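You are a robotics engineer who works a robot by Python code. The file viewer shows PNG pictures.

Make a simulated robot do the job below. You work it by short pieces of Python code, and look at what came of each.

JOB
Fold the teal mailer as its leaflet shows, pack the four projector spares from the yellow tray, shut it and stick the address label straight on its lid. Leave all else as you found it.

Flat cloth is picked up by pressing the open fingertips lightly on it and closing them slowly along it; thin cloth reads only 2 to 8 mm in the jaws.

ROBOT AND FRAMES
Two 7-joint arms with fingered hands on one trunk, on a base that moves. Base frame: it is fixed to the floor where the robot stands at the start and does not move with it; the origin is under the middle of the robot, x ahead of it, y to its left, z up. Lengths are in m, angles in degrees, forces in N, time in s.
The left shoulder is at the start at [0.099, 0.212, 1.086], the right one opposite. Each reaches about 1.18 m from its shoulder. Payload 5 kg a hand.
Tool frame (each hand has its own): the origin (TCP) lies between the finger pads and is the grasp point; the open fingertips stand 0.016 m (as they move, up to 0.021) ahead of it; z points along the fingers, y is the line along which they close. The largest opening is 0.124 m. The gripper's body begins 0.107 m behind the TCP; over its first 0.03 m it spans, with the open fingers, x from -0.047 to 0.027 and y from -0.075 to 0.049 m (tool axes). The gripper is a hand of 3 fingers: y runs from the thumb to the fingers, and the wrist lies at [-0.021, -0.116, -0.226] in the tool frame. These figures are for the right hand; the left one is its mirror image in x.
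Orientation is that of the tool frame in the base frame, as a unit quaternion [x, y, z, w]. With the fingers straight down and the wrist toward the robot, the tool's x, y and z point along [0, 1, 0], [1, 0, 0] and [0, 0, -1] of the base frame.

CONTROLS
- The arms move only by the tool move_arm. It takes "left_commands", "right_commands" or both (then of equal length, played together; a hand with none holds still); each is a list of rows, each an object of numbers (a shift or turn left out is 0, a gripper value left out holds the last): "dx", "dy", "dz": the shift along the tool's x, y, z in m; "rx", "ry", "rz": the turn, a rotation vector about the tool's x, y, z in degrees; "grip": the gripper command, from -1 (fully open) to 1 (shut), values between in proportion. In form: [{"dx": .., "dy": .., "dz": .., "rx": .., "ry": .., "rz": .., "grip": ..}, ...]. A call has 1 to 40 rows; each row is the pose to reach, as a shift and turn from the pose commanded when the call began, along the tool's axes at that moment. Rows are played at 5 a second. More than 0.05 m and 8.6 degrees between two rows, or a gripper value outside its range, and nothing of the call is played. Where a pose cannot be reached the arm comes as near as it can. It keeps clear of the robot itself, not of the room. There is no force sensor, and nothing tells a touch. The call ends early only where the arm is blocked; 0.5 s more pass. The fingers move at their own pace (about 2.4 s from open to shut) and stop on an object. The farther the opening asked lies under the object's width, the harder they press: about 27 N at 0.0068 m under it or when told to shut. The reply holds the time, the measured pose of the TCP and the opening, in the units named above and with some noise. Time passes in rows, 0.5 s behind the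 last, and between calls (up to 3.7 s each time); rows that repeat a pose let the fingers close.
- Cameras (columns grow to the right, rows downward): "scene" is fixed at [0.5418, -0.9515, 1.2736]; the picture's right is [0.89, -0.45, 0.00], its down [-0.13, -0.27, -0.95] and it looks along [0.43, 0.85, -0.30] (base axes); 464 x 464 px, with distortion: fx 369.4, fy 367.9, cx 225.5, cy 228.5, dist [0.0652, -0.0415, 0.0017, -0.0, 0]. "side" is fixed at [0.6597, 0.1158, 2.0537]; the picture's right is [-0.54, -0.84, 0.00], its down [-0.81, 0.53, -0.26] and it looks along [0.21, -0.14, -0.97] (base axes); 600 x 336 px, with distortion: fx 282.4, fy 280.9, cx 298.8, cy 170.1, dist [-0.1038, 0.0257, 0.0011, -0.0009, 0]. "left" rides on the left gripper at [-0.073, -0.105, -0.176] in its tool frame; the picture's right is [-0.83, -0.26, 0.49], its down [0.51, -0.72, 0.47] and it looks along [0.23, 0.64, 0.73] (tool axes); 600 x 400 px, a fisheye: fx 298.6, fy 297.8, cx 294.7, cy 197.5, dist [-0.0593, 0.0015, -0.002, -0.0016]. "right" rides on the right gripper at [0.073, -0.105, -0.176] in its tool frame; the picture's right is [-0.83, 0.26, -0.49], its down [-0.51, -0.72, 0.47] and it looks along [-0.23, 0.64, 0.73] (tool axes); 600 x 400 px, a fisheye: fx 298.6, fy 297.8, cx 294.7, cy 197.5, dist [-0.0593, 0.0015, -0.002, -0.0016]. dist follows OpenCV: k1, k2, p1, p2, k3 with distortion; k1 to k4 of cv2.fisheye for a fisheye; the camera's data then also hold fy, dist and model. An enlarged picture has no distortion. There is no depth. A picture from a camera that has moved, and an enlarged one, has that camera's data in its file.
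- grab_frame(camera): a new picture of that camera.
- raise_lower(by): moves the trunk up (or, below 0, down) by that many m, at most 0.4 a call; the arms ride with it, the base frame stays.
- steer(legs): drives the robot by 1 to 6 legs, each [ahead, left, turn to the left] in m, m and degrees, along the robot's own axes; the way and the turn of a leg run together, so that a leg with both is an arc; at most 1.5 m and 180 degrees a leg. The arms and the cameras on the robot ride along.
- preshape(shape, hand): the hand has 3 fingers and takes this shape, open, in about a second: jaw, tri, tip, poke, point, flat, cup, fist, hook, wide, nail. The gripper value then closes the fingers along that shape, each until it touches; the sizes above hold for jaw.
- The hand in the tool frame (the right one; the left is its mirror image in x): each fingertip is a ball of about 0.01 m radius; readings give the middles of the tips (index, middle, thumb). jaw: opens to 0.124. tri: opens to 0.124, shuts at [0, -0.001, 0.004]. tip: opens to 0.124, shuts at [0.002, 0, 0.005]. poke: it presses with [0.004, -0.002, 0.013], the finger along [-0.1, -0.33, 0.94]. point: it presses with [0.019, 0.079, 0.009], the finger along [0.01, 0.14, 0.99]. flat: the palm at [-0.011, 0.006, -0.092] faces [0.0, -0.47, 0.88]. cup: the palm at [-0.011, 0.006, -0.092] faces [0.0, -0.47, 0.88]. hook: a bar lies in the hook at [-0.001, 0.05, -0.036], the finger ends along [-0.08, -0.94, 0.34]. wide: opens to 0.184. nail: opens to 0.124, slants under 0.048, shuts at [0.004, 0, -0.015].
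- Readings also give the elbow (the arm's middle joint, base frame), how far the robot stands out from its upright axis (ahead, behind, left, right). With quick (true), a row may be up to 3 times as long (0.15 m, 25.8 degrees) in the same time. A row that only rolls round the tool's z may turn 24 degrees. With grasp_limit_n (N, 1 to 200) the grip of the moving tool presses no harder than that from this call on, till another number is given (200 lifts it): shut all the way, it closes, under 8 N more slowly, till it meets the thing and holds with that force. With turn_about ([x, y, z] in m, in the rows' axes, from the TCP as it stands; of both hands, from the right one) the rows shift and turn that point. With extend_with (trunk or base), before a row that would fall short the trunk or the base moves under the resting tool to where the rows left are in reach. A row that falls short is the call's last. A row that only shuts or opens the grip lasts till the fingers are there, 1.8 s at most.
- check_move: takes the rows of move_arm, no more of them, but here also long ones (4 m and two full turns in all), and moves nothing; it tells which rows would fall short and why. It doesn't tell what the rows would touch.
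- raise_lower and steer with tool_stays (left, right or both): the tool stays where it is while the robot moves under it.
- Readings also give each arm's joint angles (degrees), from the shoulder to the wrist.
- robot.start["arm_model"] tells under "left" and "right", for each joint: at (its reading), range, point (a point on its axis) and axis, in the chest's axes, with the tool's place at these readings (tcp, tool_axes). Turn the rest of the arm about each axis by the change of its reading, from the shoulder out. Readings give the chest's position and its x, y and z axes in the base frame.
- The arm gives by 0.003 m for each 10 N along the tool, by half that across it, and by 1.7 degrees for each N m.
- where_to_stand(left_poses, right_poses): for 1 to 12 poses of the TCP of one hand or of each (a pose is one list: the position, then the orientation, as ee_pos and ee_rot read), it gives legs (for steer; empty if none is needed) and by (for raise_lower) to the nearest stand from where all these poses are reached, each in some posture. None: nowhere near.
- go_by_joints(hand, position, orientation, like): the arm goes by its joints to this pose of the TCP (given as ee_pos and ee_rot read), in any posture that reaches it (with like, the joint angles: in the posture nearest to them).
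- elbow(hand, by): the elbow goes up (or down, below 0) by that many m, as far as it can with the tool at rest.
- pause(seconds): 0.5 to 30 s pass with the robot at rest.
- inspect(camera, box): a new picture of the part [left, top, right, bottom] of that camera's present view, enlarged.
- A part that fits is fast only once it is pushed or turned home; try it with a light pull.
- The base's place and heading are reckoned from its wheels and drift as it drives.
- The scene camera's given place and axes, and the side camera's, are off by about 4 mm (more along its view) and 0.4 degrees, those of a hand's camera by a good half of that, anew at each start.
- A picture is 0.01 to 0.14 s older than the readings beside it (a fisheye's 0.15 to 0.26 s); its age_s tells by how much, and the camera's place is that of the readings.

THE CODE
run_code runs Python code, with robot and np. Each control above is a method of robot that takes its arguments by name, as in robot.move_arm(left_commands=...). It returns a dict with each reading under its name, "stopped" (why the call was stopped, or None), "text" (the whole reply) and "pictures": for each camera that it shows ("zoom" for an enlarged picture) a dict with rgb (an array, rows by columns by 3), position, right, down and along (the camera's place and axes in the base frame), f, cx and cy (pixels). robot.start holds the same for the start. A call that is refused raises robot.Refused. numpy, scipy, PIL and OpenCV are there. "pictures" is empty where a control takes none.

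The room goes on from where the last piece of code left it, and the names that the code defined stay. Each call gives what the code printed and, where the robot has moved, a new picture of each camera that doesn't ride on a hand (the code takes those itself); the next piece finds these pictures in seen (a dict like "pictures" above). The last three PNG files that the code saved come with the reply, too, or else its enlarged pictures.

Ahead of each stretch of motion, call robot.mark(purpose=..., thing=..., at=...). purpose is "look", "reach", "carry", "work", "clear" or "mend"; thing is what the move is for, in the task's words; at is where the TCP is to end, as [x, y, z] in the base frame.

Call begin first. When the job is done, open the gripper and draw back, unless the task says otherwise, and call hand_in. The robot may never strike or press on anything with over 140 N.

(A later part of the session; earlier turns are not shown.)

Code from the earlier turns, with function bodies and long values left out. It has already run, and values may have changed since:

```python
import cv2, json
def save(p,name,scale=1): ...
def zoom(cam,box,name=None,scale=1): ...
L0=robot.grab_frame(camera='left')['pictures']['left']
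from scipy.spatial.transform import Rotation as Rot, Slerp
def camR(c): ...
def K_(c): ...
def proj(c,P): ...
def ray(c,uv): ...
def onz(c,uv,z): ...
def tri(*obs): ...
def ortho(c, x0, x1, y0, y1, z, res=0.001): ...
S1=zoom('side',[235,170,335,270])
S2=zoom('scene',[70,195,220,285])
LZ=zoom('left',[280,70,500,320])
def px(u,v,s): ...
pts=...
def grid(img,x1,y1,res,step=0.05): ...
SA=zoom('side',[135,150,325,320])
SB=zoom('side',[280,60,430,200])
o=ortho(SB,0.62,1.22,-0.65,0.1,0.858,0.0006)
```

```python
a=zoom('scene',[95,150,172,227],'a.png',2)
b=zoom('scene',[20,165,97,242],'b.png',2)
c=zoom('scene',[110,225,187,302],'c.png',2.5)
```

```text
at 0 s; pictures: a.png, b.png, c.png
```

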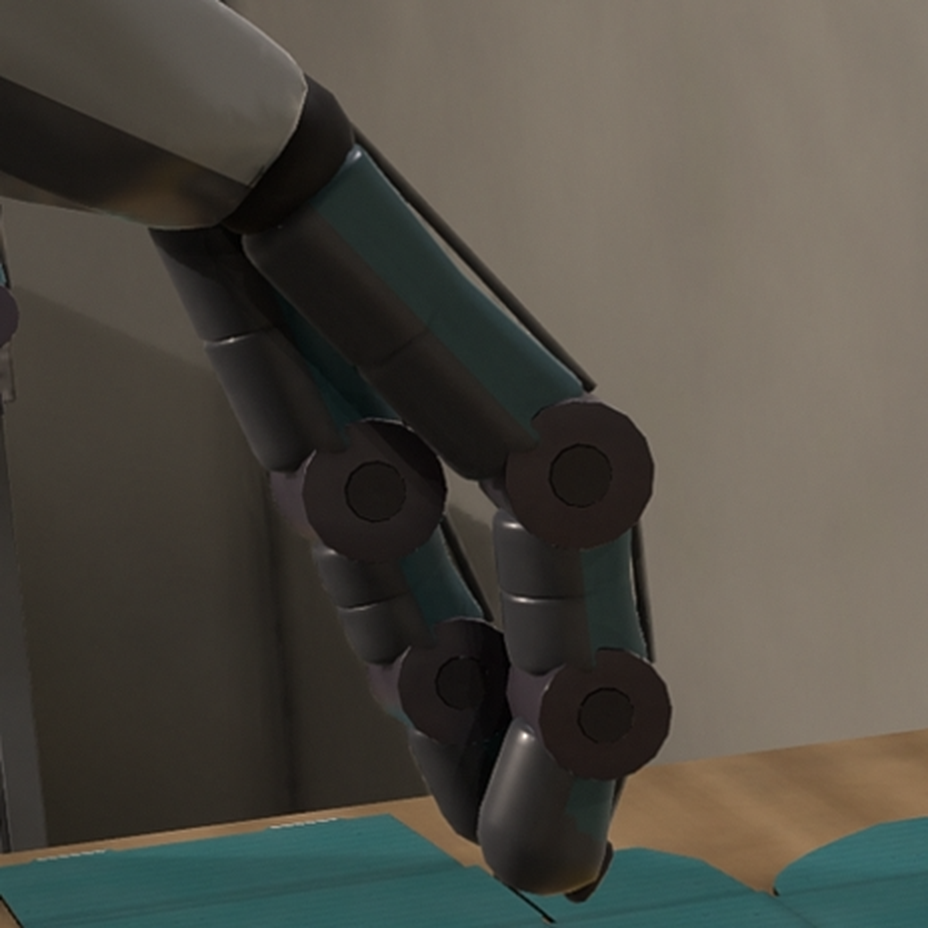

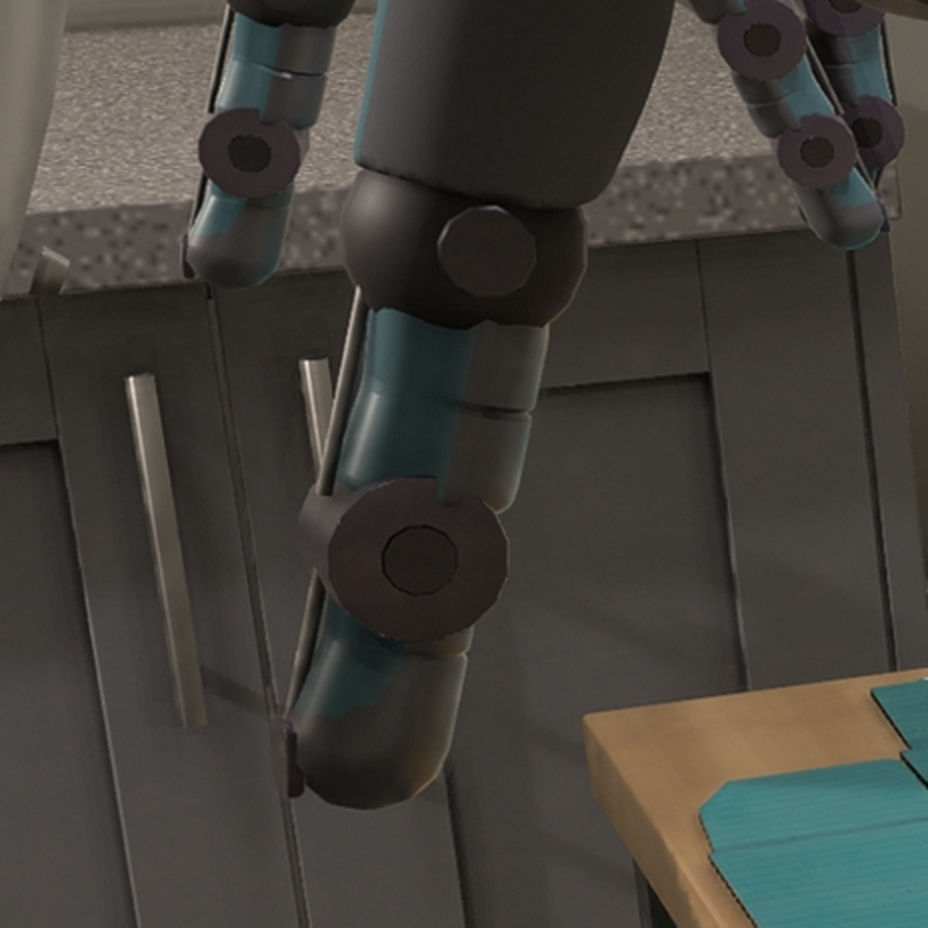

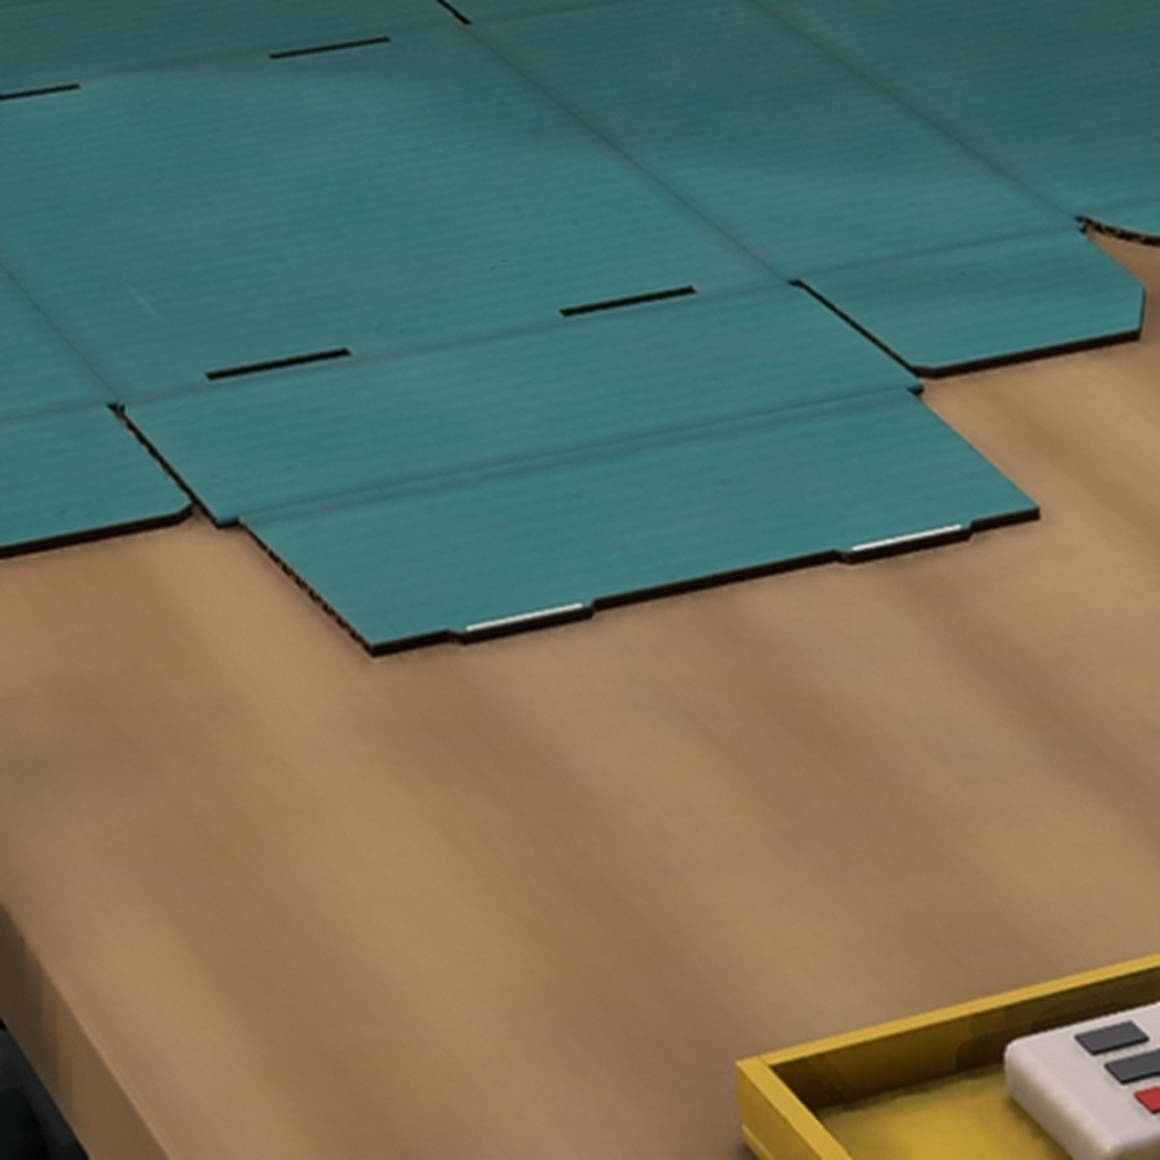

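```python
def tiles(cam,x0,y0,x1,y1,w,h):
    out=[]
    for x in np.arange(x0,x1-w*0.2,w*0.8):
        for y in np.arange(y0,y1-h*0.2,h*0.8):
            W,H={'side':(600,336),'scene':(464,464)}.get(cam,(600,400))
            xx=min(x,W-w); yy=min(y,H-h)
            out.append(zoom(cam,[xx,yy,xx+w,yy+h]))
    return out
def plane_img(cs,O,eu,ev,u0,u1,v0,v1,res):
    us=np.arange(u1,u0,-res); vs=np.arange(v1,v0,-res)
    U,V=np.meshgrid(us,vs,indexing='ij'); P=O+U[...,None]*eu+V[...,None]*ev
    out=np.zeros(U.shape+(3,),np.uint8); best=np.full(U.shape,-1.)
    for c in cs:
        uv=proj(c,P).astype(np.float32); H,W=c['rgb'].shape[:2]
        m=np.minimum(np.minimum(uv[...,0],W-1-uv[...,0]),np.minimum(uv[...,1],H-1-uv[...,1]))
        im=cv2.remap(c['rgb'],uv[...,0],uv[...,1],cv2.INTER_CUBIC); k=(m>best)&(m>0)
        out[k]=im[k]; best[k]=m[k]
    return out
T0=tiles('side',165,150,320,305,100,56)
yaw=np.radians(3.6); eu=np.array([np.cos(yaw),np.sin(yaw),0]); ev=np.array([-np.sin(yaw),np.cos(yaw),0]); O=np.array([0.797,0.295,0.858])
im=plane_img(T0,O,eu,ev,-0.18,0.38,-0.3,0.3,0.0004)
save(grid(im,0.38,0.3,0.0004),'a.png')
```

```text
at 0 s; pictures: a.png
```

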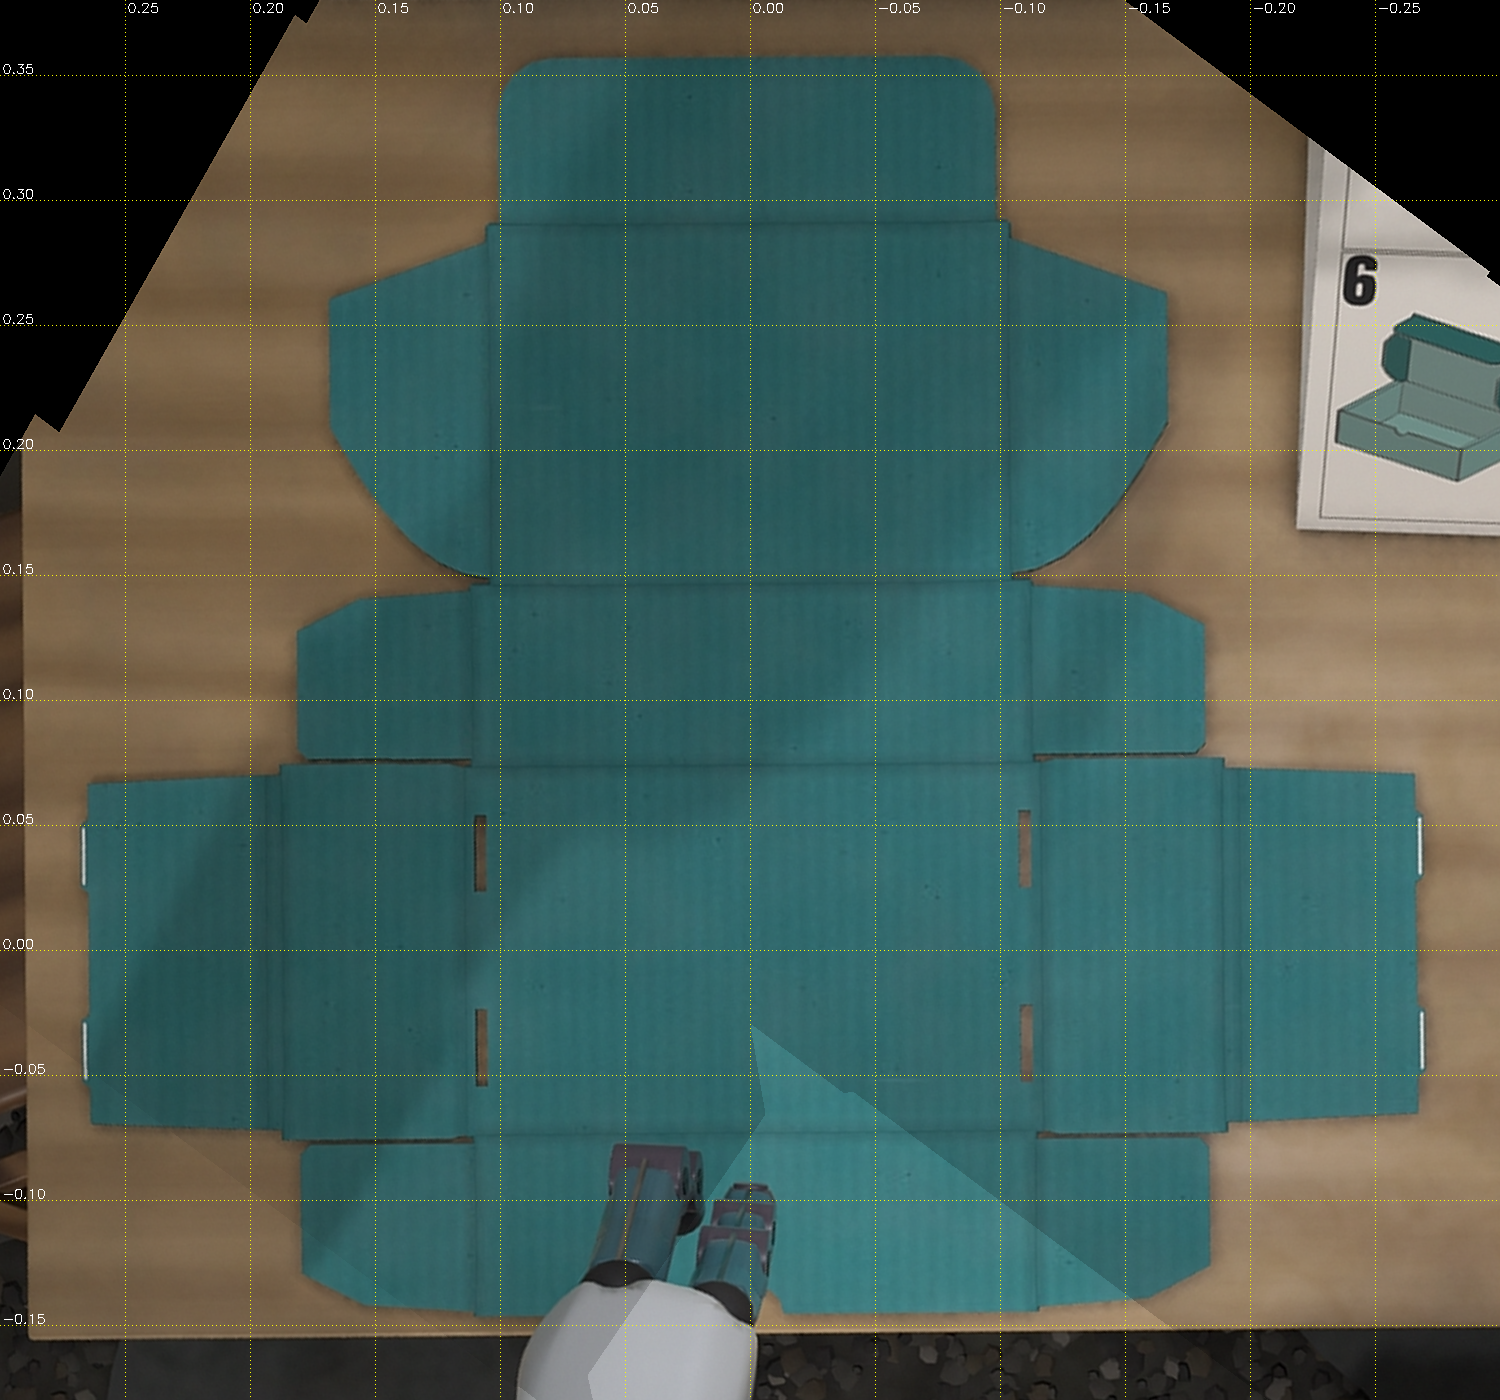

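```python
from scipy.optimize import least_squares
AM=robot.start['arm_model']
def fk_chest(h,q):
    m=AM[h]; R=np.eye(3); t=np.zeros(3); pts=[]
    for i in range(7):
        a=np.array(m['axis'][i]); a=a/np.linalg.norm(a); p=np.array(m['point'][i])
        pts.append(R@p+t)
        Ri=Rot.from_rotvec(a*np.radians(q[i]-m['at'][i])).as_matrix()
        t=R@(p-Ri@p)+t; R=R@Ri
    return R@np.array(m['tcp'])+t, R@np.array(m['tool_axes']).T, np.array(pts)
def fk(h,q,ch):
    p,R,pts=fk_chest(h,q); cp,cR=ch
    return cR@p+cp,cR@R,pts@cR.T+cp
def chest(r): return np.array(r['chest position']),np.array(r['chest axes']).T
ch0=chest(robot.start)
for h in ('left','right'):
    p,R,pts=fk(h,robot.start[h+'_joint angles'],ch0); print(p,R,pts,sep='\n')
def ik(h,p,R,ch,q0,w=0.002,mid=0.0):
    rg=np.array(AM[h]['range']); q0=np.clip(np.array(q0,float),rg[:,0]+1e-3,rg[:,1]-1e-3)
    def f(q):
        P,RR,_=fk(h,q,ch)
        lim=np.maximum(0,12-(q-rg[:,0]))+np.maximum(0,12-(rg[:,1]-q))
        return np.r_[(P-p)*100,Rot.from_matrix(RR@R.T).as_rotvec()*20,w*(q-q0),lim*0.01]
    s=least_squares(f,q0,bounds=(rg[:,0],rg[:,1]))
    P,RR,pts=fk(h,s.x,ch)
    return s.x,np.linalg.norm(P-p),np.degrees(Rot.from_matrix(RR@R.T).magnitude()),pts
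def Rdown(yaw=0,pitch=0,roll=0):
    # fingers down, tool y along heading yaw; pitch>0 leans the fingers forward (toward +y tool); roll about tool y
    R0=np.array([[0,1,0],[1,0,0],[0,0,-1.]]).T
    return Rot.from_euler('z',yaw,degrees=True).as_matrix()@R0@Rot.from_euler('x',-pitch,degrees=True).as_matrix()@Rot.from_euler('y',roll,degrees=True).as_matrix()
print(Rdown(0,30))
for dy in (0,0.29):
  ch=(ch0[0]+[0,dy,0],ch0[1])
  for h,p,yw,pt in [('left',[0.8,0.3,0.87],-90,0),('left',[0.8,0.3,0.87],-45,0),('left',[0.78,0.55,0.87],-90,20),('right',[0.8,0.28,0.87],90,0),('right',[0.8,0.05,0.87],90,20),('right',[0.62,0.29,0.87],0,30),('right',[1.05,0.2,0.87],90,20),('right',[0.85,-0.35,0.87],0,0),('right',[1.08,-0.42,0.93],0,70)]:
    q,e,er,pts=ik(h,np.array(p),Rdown(yw,pt),ch,robot.start[h+'_joint angles'])
    print(dy,h,p,yw,pt,q.round(0),round(e,4),round(er,1),pts[3].round(2))
```

```text
[0.6159 0.2616 1.0671]
[[ 0.0003  0.9999 -0.0007]
 [ 1.     -0.0003  0.0011]
 [ 0.0011 -0.0007 -0.9999]]
[[0.0997 0.1277 1.0871]
 [0.0997 0.2115 1.0871]
 [0.1783 0.3259 1.0501]
 [0.3865 0.583  0.9875]
 [0.4441 0.4977 1.0907]
 [0.5002 0.2828 1.2928]
 [0.5334 0.2828 1.2488]]
[ 0.6225 -0.3073  1.096 ]
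[[ 0.0005  1.      0.0021]
 [ 1.     -0.0005 -0.0001]
 [-0.0001  0.0021 -1.    ]]
[[ 0.0997 -0.1282  1.0871]
 [ 0.0997 -0.2119  1.0871]
 [ 0.1663 -0.3366  1.0619]
 [ 0.3465 -0.6189  1.0272]
 [ 0.417  -0.5398  1.1274]
 [ 0.5063 -0.3286  1.3213]
 [ 0.5395 -0.3286  1.2775]]
[[ 0.     0.866  0.5  ]
 [ 1.     0.     0.   ]
 [ 0.     0.5   -0.866]]
0 left [0.8, 0.3, 0.87] -90 0 [  92.   39.  -28.   80.   90. -104.  -60.] 0.0 0.0 [0.43 0.5  0.9 ]
0 left [0.8, 0.3, 0.87] -45 0 [ 85.  47. -27.  98.  73. -85. -15.] 0.0 0.0 [0.37 0.55 0.89]
0 left [0.78, 0.55, 0.87] -90 20 [ 100.   52.  -35.   45.  113. -111.  -90.] 0.0 0.0 [0.39 0.57 0.98]
0 right [0.8, 0.28, 0.87] 90 0 [ 142.    7. -112.   86.  -90.   30. -172.] 0.0224 20.8 [ 0.56 -0.24  1.2 ]
0 right [0.8, 0.05, 0.87] 90 20 [ 153.   21. -141.   85. -158.  -40. -105.] 0.0 0.0 [ 0.52 -0.36  1.27]
0 right [0.62, 0.29, 0.87] 0 30 [ 128.   -5. -101.  112. -153.  110.  -68.] 0.0 0.0 [ 0.57 -0.13  1.1 ]
0 right [1.05, 0.2, 0.87] 90 20 [ 127.  -11. -141.    9. -161.  -62.  -89.] 0.0302 10.5 [ 0.57 -0.1   1.06]
0 right [0.85, -0.35, 0.87] 0 0 [  93.   52.  -41.   99. -128.   81. -148.] 0.0 0.0 [ 0.37 -0.58  0.94]
0 right [1.08, -0.42, 0.93] 0 70 [  76.   28.  -10.   72. -161.    2. -169.] 0.0 0.0 [ 0.4  -0.43  0.78]
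0.29 left [0.8, 0.3, 0.87] -90 0 [ 96.  20. -38.  85.  79. -96. -41.] 0.0 0.0 [0.51 0.64 0.88]
0.29 left [0.8, 0.3, 0.87] -45 0 [ 95.  27. -46. 101.  58. -84.   9.] 0.0 0.0 [0.49 0.7  0.88]
0.29 left [0.78, 0.55, 0.87] -90 20 [  82.   32.  -10.   82.   95. -103.  -59.] 0.0 0.0 [0.42 0.75 0.83]
0.29 right [0.8, 0.28, 0.87] 90 0 [ 165.   22. -147.  108.  -94.    1. -172.] 0.0268 25.8 [ 0.47 -0.08  1.35]
0.29 right [0.8, 0.05, 0.87] 90 20 [ 152.   42. -147.   77. -164.  -64. -113.] 0.0094 7.8 [ 0.44 -0.23  1.22]
0.29 right [0.62, 0.29, 0.87] 0 30 [ 128.   33. -106.  142. -163.  104.  -72.] 0.0 0.0 [ 0.52 -0.15  1.09]
0.29 right [1.05, 0.2, 0.87] 90 20 [ 127.    7. -141.    9. -162.  -80.  -97.] 0.0198 7.2 [0.58 0.05 1.07]
0.29 right [0.85, -0.35, 0.87] 0 0 [ 138.   71. -106.   76.  -91.   50. -172.] 0.0022 1.8 [ 0.29 -0.36  1.12]
0.29 right [1.08, -0.42, 0.93] 0 70 [ 105.   45.  -62.   24. -150.  -34. -136.] 0.0001 0.0 [ 0.44 -0.24  0.97]
at 0 s; pictures: none, as the robot has not moved
```

```python
HA=zoom('scene',[0,60,180,240],'a.png',2.5)
HB=zoom('side',[375,140,475,215],'b.png',2)
HC=zoom('side',[60,200,300,336],'c.png',2)
```

```text
at 0 s; pictures: a.png, b.png, c.png
```

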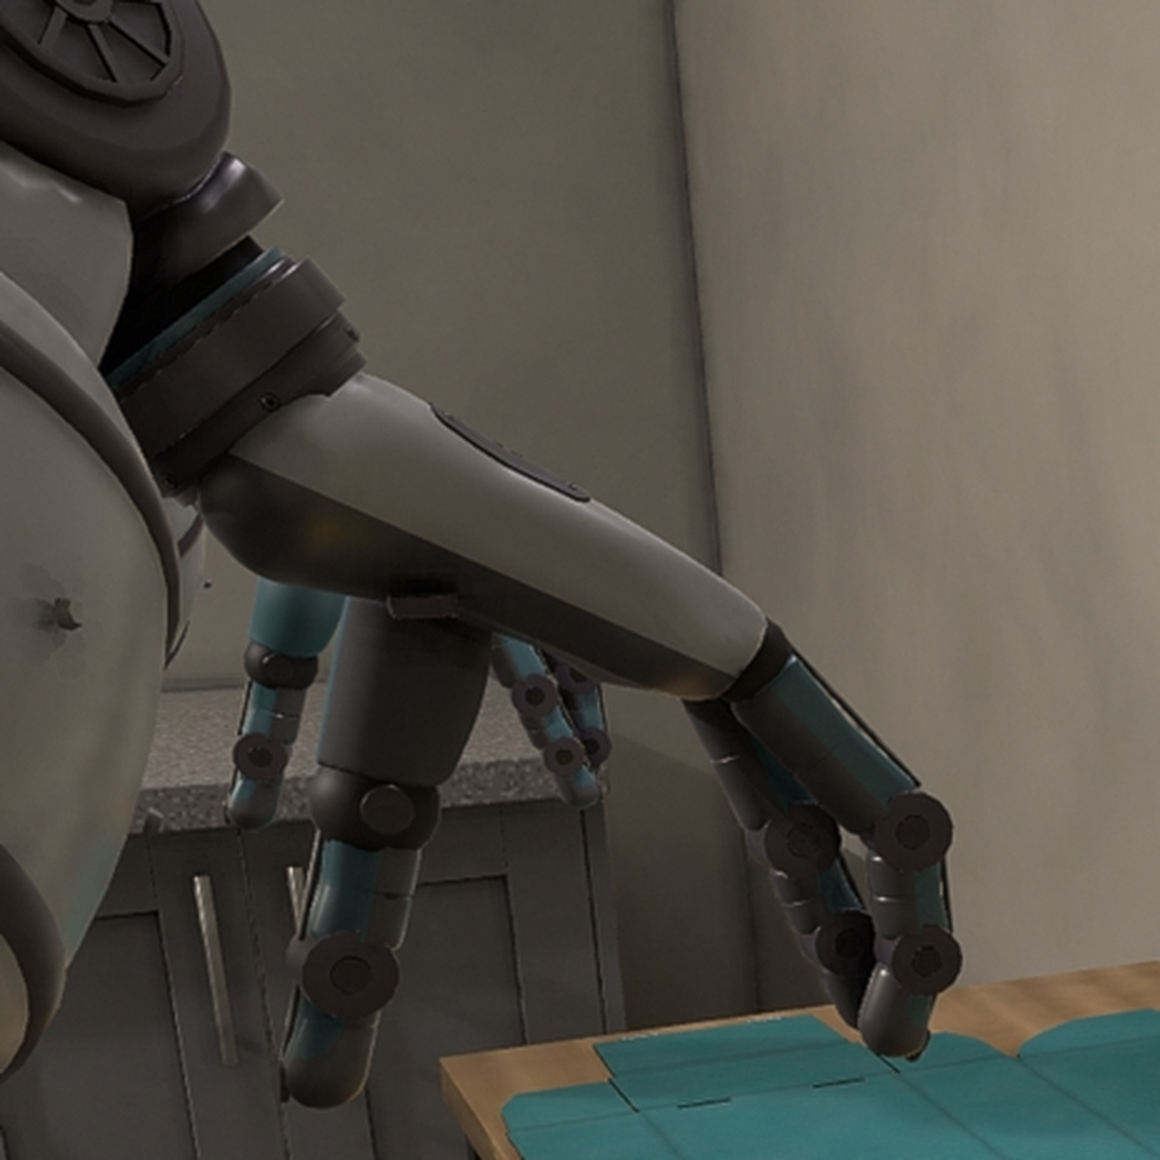

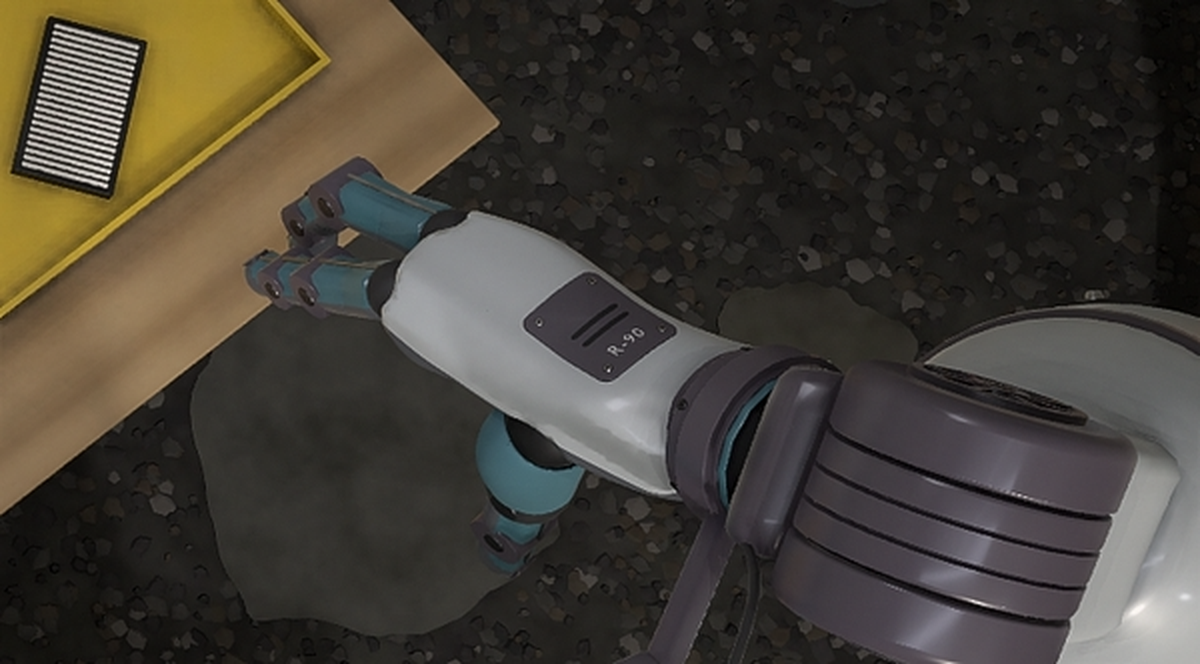

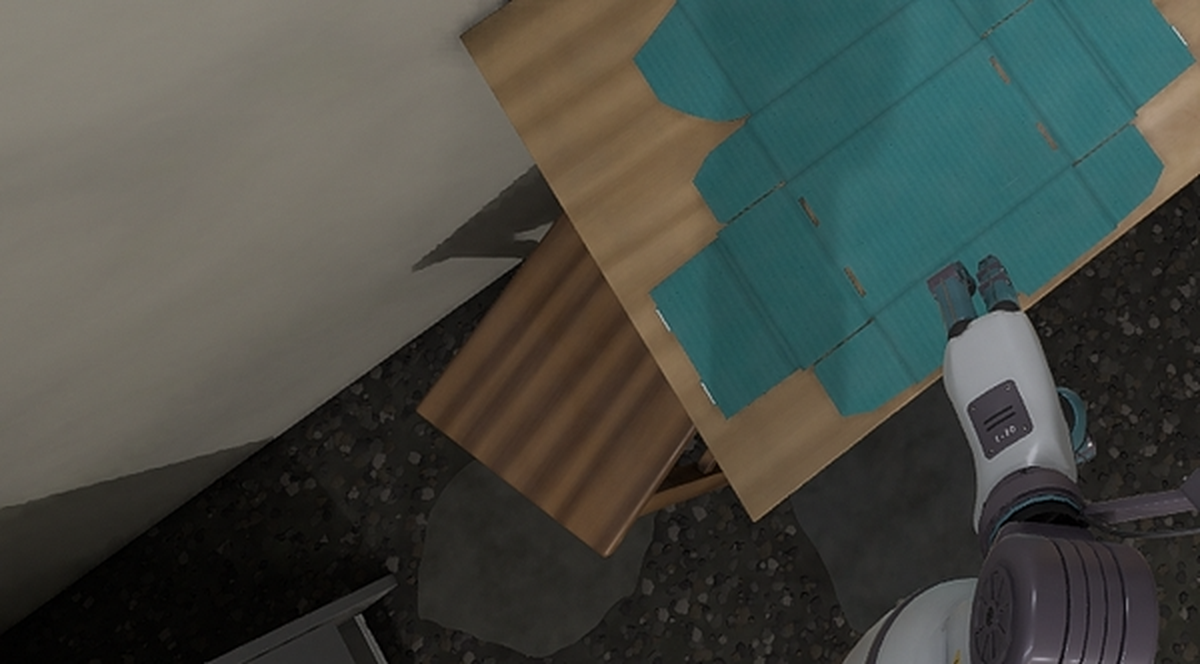

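```python
print('cab foot',onz(HC,px(395,577,2),0.0),onz(HC,px(208,663,2),0.0))
print('wall foot',onz(HC,px(520,262,2),0.0),onz(HC,px(5,630,2),0.0))
print('stool',tri((HC,px(608,556,2)),(L0,px(462,748,2))), onz(HC,px(418,411,2),0.45))
st=robot.start
def pose(r,h): return np.array(r[h+'_ee_pos']),Rot.from_quat(r[h+'_ee_rot']).as_matrix()
p,R=pose(st,'right')
def on_tool_x(c,uv,x,p,R):
    d=R.T@ray(c,uv); o=R.T@(c['position']-p); return o+d*(x-o[0])/d[0]
for n,uv,x in [('midtip',(893,1027),-0.016),('midDIP',(925,960),-0.028),('midPIP',(910,830),-0.032),('midMCP',(752,668),-0.025),('idxDIP',(850,942),0.0),('idxPIP',(803,838),-0.003),
   ('thtip',(325,1068),0),('thIP',(348,974),-0.012),('thMCP',(386,807),-0.014),('thCMC',(420,610),0),('palmlow',(690,698),-0.015),('palmheel',(260,575),-0.015),('back',(560,470),-0.015),('flange_a',(330,290),-0.021),('flange_b',(150,480),-0.021),('wristball',(90,20),-0.06)]:
    print(n,on_tool_x(HA,px(*uv,2.5),x,p,R))
im=HA['rgb'].copy()
for t in st['right_fingertips']:
    print(proj(HA,p+R@np.array(t))*2.5+0.75)
p2,R2=pose(st,'left')
for t in st['left_fingertips']:
    print(proj(HA,p2+R2@np.array(t))*2.5+0.75)
```

```text
cab foot [0.8253 1.3876 0.    ] [0.87   1.6655 0.    ]
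wall foot [1.1337 1.0361 0.    ] [1.075  1.9017 0.    ]
stool (array([0.6804, 0.9049, 0.41  ]), array([0.0079, 0.0079])) [0.9405 1.0118 0.45  ]
midtip [-0.016   0.0683  0.0016]
midDIP [-0.028   0.0753 -0.0192]
midPIP [-0.032   0.0727 -0.0554]
midMCP [-0.025   0.0372 -0.0987]
idxDIP [ 0.      0.062  -0.0194]
idxPIP [-0.003   0.0509 -0.05  ]
thtip [ 0.     -0.0723 -0.0016]
thIP [-0.012  -0.0643 -0.0281]
thMCP [-0.014  -0.0508 -0.069 ]
thCMC [ 0.     -0.0366 -0.1143]
palmlow [-0.015   0.0231 -0.0908]
palmheel [-0.015  -0.0711 -0.1254]
back [-0.015  -0.0024 -0.1475]
flange_a [-0.021  -0.0484 -0.1884]
flange_b [-0.021  -0.0905 -0.1477]
wristball [-0.06   -0.0877 -0.2386]
[ 881.5745 1012.4572]
[ 905.7117 1037.1818]
[ 329.3827 1084.59  ]
[585.551  795.0741]
[577.9058 789.876 ]
[254.264  813.2759]
at 0 s; pictures: none, as the robot has not moved
```

```python
robot.mark(purpose='reach',thing='teal mailer',at=[0.77,0.29,0.95])
r=robot.raise_lower(by=0.2,tool_stays='both'); print(r['text'])
last=r
```

```text
t: 3.5
left_ee_pos: [0.6157, 0.262, 1.0656]
left_ee_rot: [0.707, 0.707, -0.001, -0.002]
left_width: 0.1235
left_shape: jaw
left_fingertips: [[-0.0091, 0.0716, 0.0036], [0.0167, 0.0714, 0.0053], [-0.0001, -0.072, 0.0018]]
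left_joint angles: [67.4, 59.6, -34.7, 131.5, 51.0, -92.6, 52.0]
left_elbow: [0.2609, 0.6145, 1.1153]
right_ee_pos: [0.6216, -0.3073, 1.094]
right_ee_rot: [0.707, 0.707, 0.0, 0.0]
right_width: 0.1237
right_shape: jaw
right_fingertips: [[0.009, 0.0713, 0.0041], [-0.0161, 0.0716, 0.0049], [-0.0005, -0.0719, 0.0027]]
right_joint angles: [73.2, 67.7, -38.3, 129.1, -122.0, 86.4, -129.9]
right_elbow: [0.2311, -0.6447, 1.173]
trunk travel left (down, up): [-0.475, 0.088]
robot x, y, heading: [-0.0012, 0.0011, 0.0]
stands out: [0.717, 0.26, 0.708, 0.739]
chest position: [0.0428, 0.0004, 1.2898]
chest axes: [[0.9189, 0.0, -0.3945], [0.0, 1.0, 0.0], [0.3945, 0.0, 0.9189]]
at 4 s; pictures: scene, side
```

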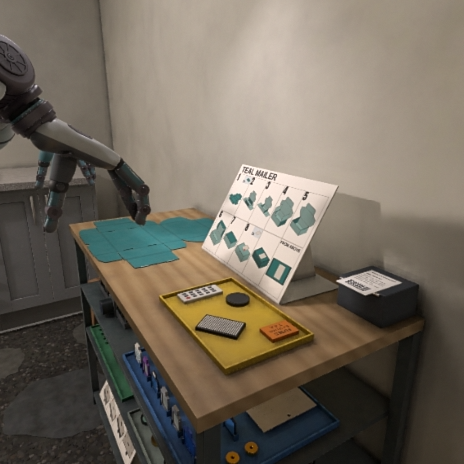

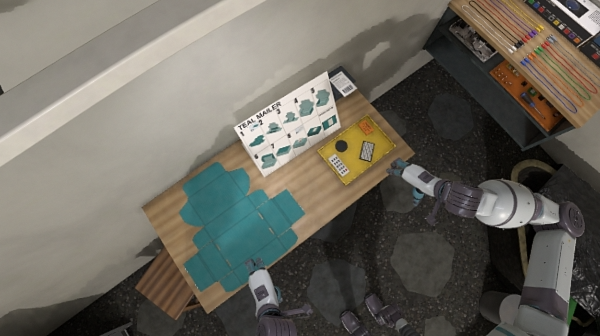

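```python
ch1=chest(last)
def Rz(a): return Rot.from_euler('z',a,degrees=True).as_matrix()
def Rax(ax,a): return Rot.from_rotvec(np.asarray(ax,float)/np.linalg.norm(ax)*np.radians(a)).as_matrix()
def Ryz(y,z):
    z=np.array(z,float); z/=np.linalg.norm(z); y=np.array(y,float); y-=z*(y@z); y/=np.linalg.norm(y); return np.c_[np.cross(y,z),y,z]
Y=3.85
def KP(u,v,h,O=np.array([0.747,0.442,0.858])): return O+Rz(Y)@np.array([u,v,h])
O2=np.array([0.80,0.22,0.858])
Rf=Ryz([0,0,-1],Rz(25)@[0,-1,0])
keys=[('left','flap',KP(0.235,0.152,0),Rz(Y)@Rf),('left','flap60',KP(0.155,0.152,0.14),Rz(Y)@Rax([0,1,0],-60)@Rf),('left','flap115',KP(0.006,0.152,0.146),Rz(Y)@Rax([0,1,0],-115)@Rf),
('left','front0',KP(-0.135,0.05,-0.01),Rdown(Y-15,60)),('left','front1',KP(-0.06,0.05,0.05),Rdown(Y-15,30)),
('left','side0',KP(0,0.26,-0.02),Rdown(Y-90,60)),('left','side1',KP(0,0.11,0.04),Rdown(Y-90,0)),('left','carry',KP(0,0.11,0.04,O2),Rdown(Y-90,0)),
('right','hold',KP(-0.04,-0.03,0.015),Rdown(Y+45,0)),('right','hold90',KP(0,-0.05,0.015),Rdown(Y+90,0)),('right','side0',KP(0,-0.26,0.06,O2),Rdown(Y+90,45)),('right','side1',KP(0,-0.11,0.04,O2),Rdown(Y+90,0)),
('right','fuses',np.array([0.93,-0.42,0.87]),Rdown(0,0)),('right','label',np.array([1.05,-0.42,0.93]),Ryz([0,0,-1],[1,0,-0.1])),('right','label2',KP(-0.04,0,0.09,O2),Ryz([0,0,-1],[1,0,-0.2]))]
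for sx,sy in [(0.15,0.25),(0.22,0.25)]:
    ch=(ch1[0]+[sx,sy,0],ch1[1]); print(sx,sy)
    for h,n,p,R in keys:
        best=None
        for j7 in (-60,50,140):
            s=ik(h,p,R,ch,[65,50,-35,100,60,-70,j7])
            if best is None or s[1]*1000+s[2]<best[1]*1000+best[2]-0.3: best=s
        q,e,er,pts=best
        print('  ',h,n,q.round(0),round(e,4),round(er,1),pts[3].round(2))
```

```text
0.15 0.25
   left flap [ 90.  61. -95.  74. -31.  40. -89.] 0.0 0.0 [0.45 0.86 1.18]
   left flap60 [  35.   61.  -26.   93.  -13.   29. -161.] 0.0 0.0 [0.3  0.87 1.05]
   left flap115 [ 24.  22.  16.  88. 145. -73. -13.] 0.0 0.0 [0.25 0.65 0.84]
   left front0 [-19.  32.  -5. 130.  59.  20. -39.] 0.0 0.0 [-0.04  0.71  0.96]
   left front1 [  7.   1.  15. 142.  28. -62. -19.] 0.0 0.0 [0.11 0.48 0.81]
   left side0 [  38.   44.   -3.   58.  138. -106.  -99.] 0.0 0.0 [0.34 0.79 0.95]
   left side1 [ 51.  59. -29. 108.  95. -79. -56.] 0.0 0.0 [0.36 0.86 1.06]
   left carry [ 63.  36. -41. 105.  78. -82. -39.] 0.0 0.0 [0.49 0.72 0.99]
   right hold [ 48.   7. -44. 117.  23. -90.   7.] 0.0 0.0 [0.43 0.   0.86]
   right hold90 [ 65.  16. -51. 101.  65. -82. -33.] 0.0 0.0 [ 0.54 -0.06  0.95]
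   right side0 [ 50.  36.  -7.  75. 119. -98. -81.] 0.0 0.0 [ 0.42 -0.24  0.95]
   right side1 [ 64.  39. -39. 100.  85. -86. -52.] 0.0 0.0 [ 0.48 -0.24  1.01]
   right fuses [ 53.  55. -14.  71.  60. -61. -10.] 0.0 0.0 [ 0.38 -0.35  1.06]
   right label [  90.   67.  -84.   71.   80.  -26. -172.] 0.0001 0.1 [ 0.41 -0.39  1.2 ]
   right label2 [  78.   34.  -81.  132.   18. -100.  -95.] 0.0 0.0 [ 0.55 -0.2   1.05]
0.22 0.25
   left flap [ 83.  68. -88.  86. -36.  36. -86.] 0.0 0.0 [0.46 0.89 1.18]
   left flap60 [  78.   79.  -91.  102. -132.  -36.  -30.] 0.0 0.0 [0.38 0.93 1.21]
   left flap115 [ 15.  22.  20.  97. 147. -73. -12.] 0.0 0.0 [0.25 0.65 0.84]
   left front0 [-29.  36.  -6. 132.  54.  28. -36.] 0.0 0.0 [-0.01  0.74  1.02]
   left front1 [ -8.  14.  15. 144.  37. -46. -13.] 0.0203 5.0 [0.07 0.58 0.87]
   left side0 [  26.   44.    6.   70.  138. -105.  -97.] 0.0 0.0 [0.33 0.79 0.94]
   left side1 [ 44.  69. -29. 118.  99. -70. -55.] 0.0 0.0 [0.38 0.9  1.12]
   left carry [ 58.  41. -41. 116.  77. -80. -33.] 0.0 0.0 [0.52 0.76 0.99]
   right hold [ 42.   7. -46. 125.  17. -94.   8.] 0.0 0.0 [0.46 0.01 0.84]
   right hold90 [ 61.  18. -52. 111.  62. -83. -26.] 0.0 0.0 [ 0.58 -0.08  0.93]
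   right side0 [ 39.  39.  -3.  87. 122. -95. -79.] 0.0 0.0 [ 0.42 -0.26  0.93]
   right side1 [ 59.  45. -39. 111.  86. -82. -47.] 0.0 0.0 [ 0.51 -0.28  1.01]
   right fuses [ 38.  56.   1.  82.  59. -64.  -8.] 0.0 0.0 [ 0.38 -0.36  1.03]
   right label [  71.   74.  -62.   83.   70.  -29. -166.] 0.0 0.0 [ 0.41 -0.41  1.19]
   right label2 [  81.   34.  -90.  140.   17. -105.  -86.] 0.0 0.0 [ 0.63 -0.2   1.06]
at 4 s; pictures: none, as the robot has not moved
```

```python
a=zoom('side',[240,215,520,336],'a.png',2)
print(onz(a,px(430,560,2),0.3))
L1=robot.grab_frame(camera='left')['pictures']['left']; save(L1,'b.png',2)
RZ=zoom('right',[0,0,300,260],'c.png',2)
print(robot.where_to_stand(left_poses=[list(k[2])+list(Rot.from_matrix(k[3]).as_quat()) for k in keys if k[0]=='left'],right_poses=[list(k[2])+list(Rot.from_matrix(k[3]).as_quat()) for k in keys if k[0]=='right'][:5])['text'])
```

```text
[0.1008 0.1632 0.3   ]
legs: [[0.225, 0.15, 0.0]]
by: 0.0
at 4 s; pictures: scene, side, a.png, b.png, c.png
```

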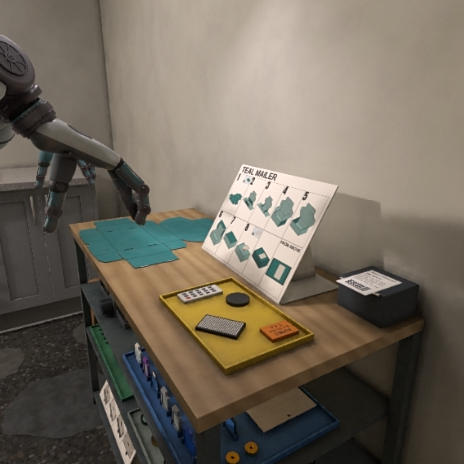

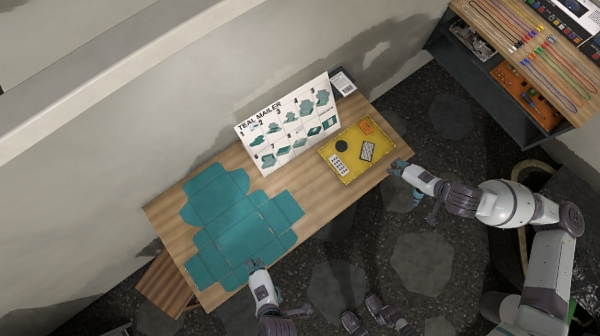

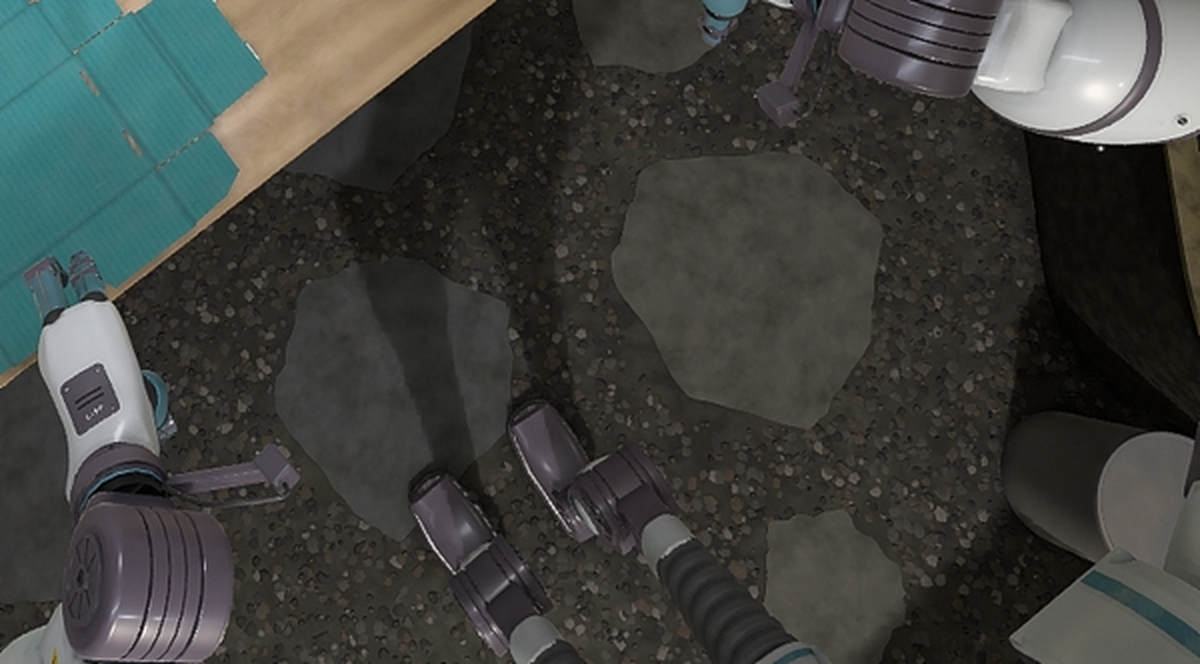

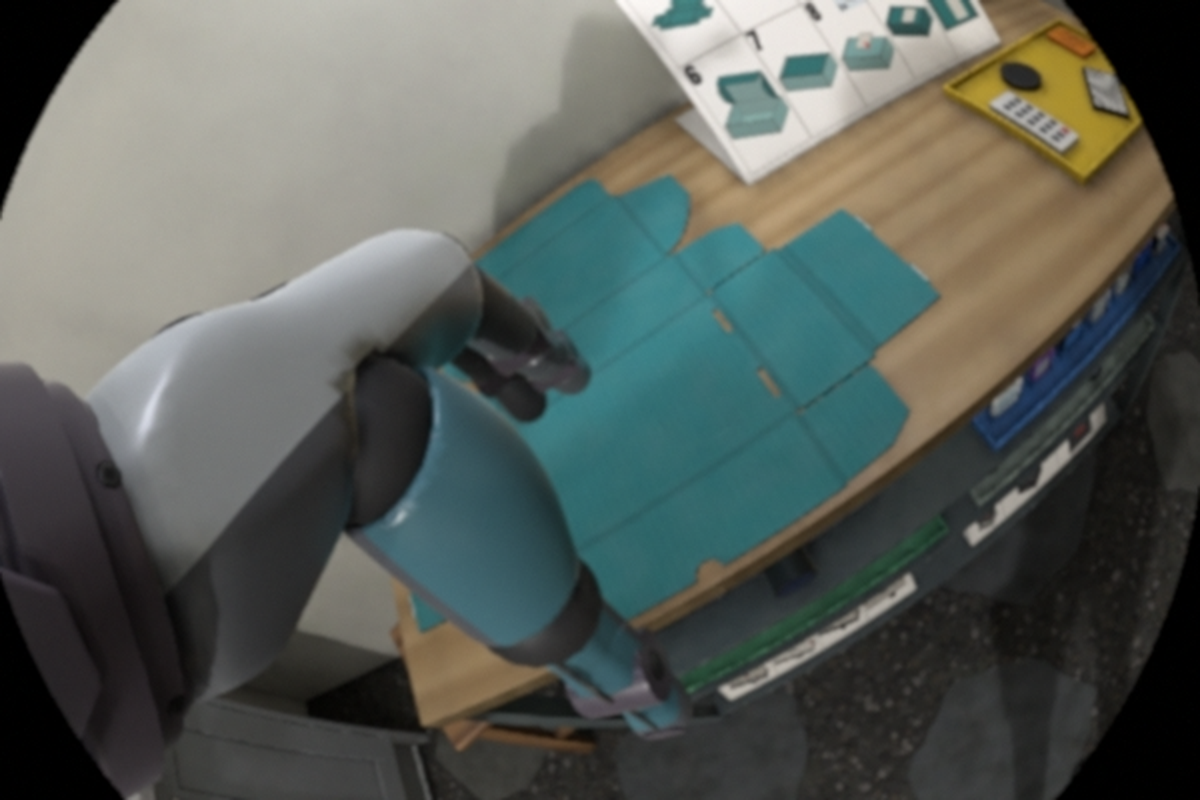

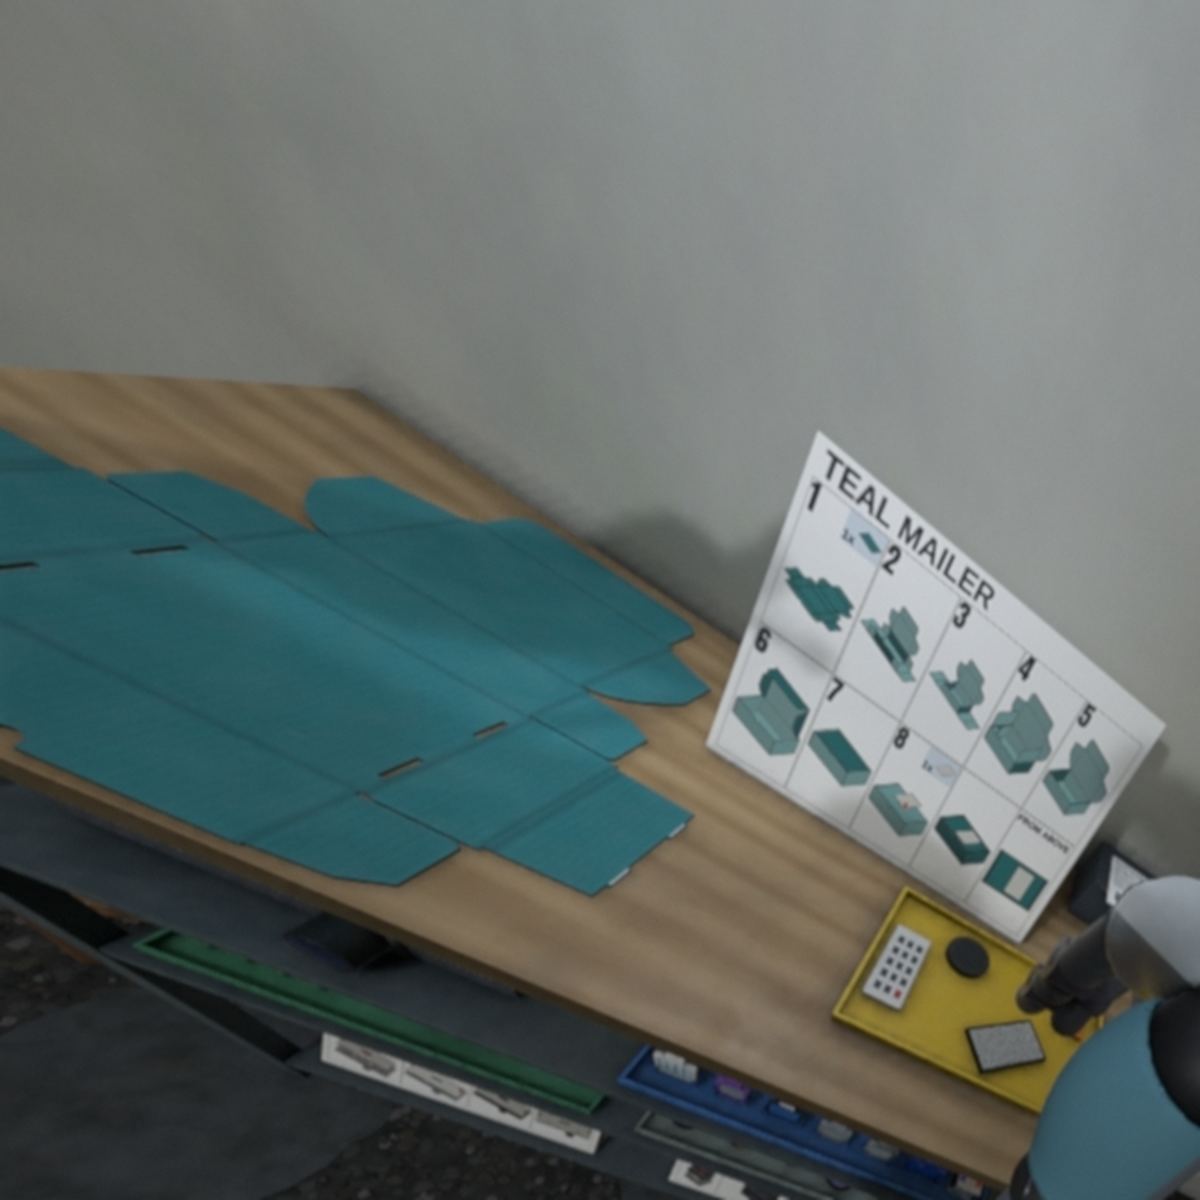

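```python
r=robot.steer(legs=[[0.14,0.24,0]]); print(r['text']); last=r
```

```text
t: 6.9
left_ee_pos: [0.7569, 0.5034, 1.066]
left_ee_rot: [0.707, 0.707, 0.0, -0.001]
left_width: 0.1235
left_shape: jaw
left_fingertips: [[-0.0091, 0.0716, 0.0036], [0.0167, 0.0714, 0.0053], [-0.0001, -0.072, 0.0018]]
left_joint angles: [67.5, 59.6, -34.6, 131.5, 51.0, -92.7, 52.0]
left_elbow: [0.4071, 0.8573, 1.1184]
right_ee_pos: [0.7627, -0.0652, 1.096]
right_ee_rot: [0.708, 0.707, 0.0, 0.0]
right_width: 0.1237
right_shape: jaw
right_fingertips: [[0.009, 0.0713, 0.0041], [-0.0161, 0.0716, 0.0049], [-0.0005, -0.0719, 0.0027]]
right_joint angles: [73.3, 67.7, -38.3, 129.1, -121.9, 86.4, -129.9]
right_elbow: [0.3739, -0.401, 1.175]
trunk travel left (down, up): [-0.473, 0.091]
robot x, y, heading: [0.1436, 0.2412, -0.1]
stands out: [0.717, 0.26, 0.708, 0.739]
chest position: [0.1833, 0.2439, 1.2899]
chest axes: [[0.9191, -0.0021, -0.3941], [0.0025, 1.0, 0.0003], [0.3941, -0.0013, 0.9191]]
at 7 s; pictures: scene, side
```

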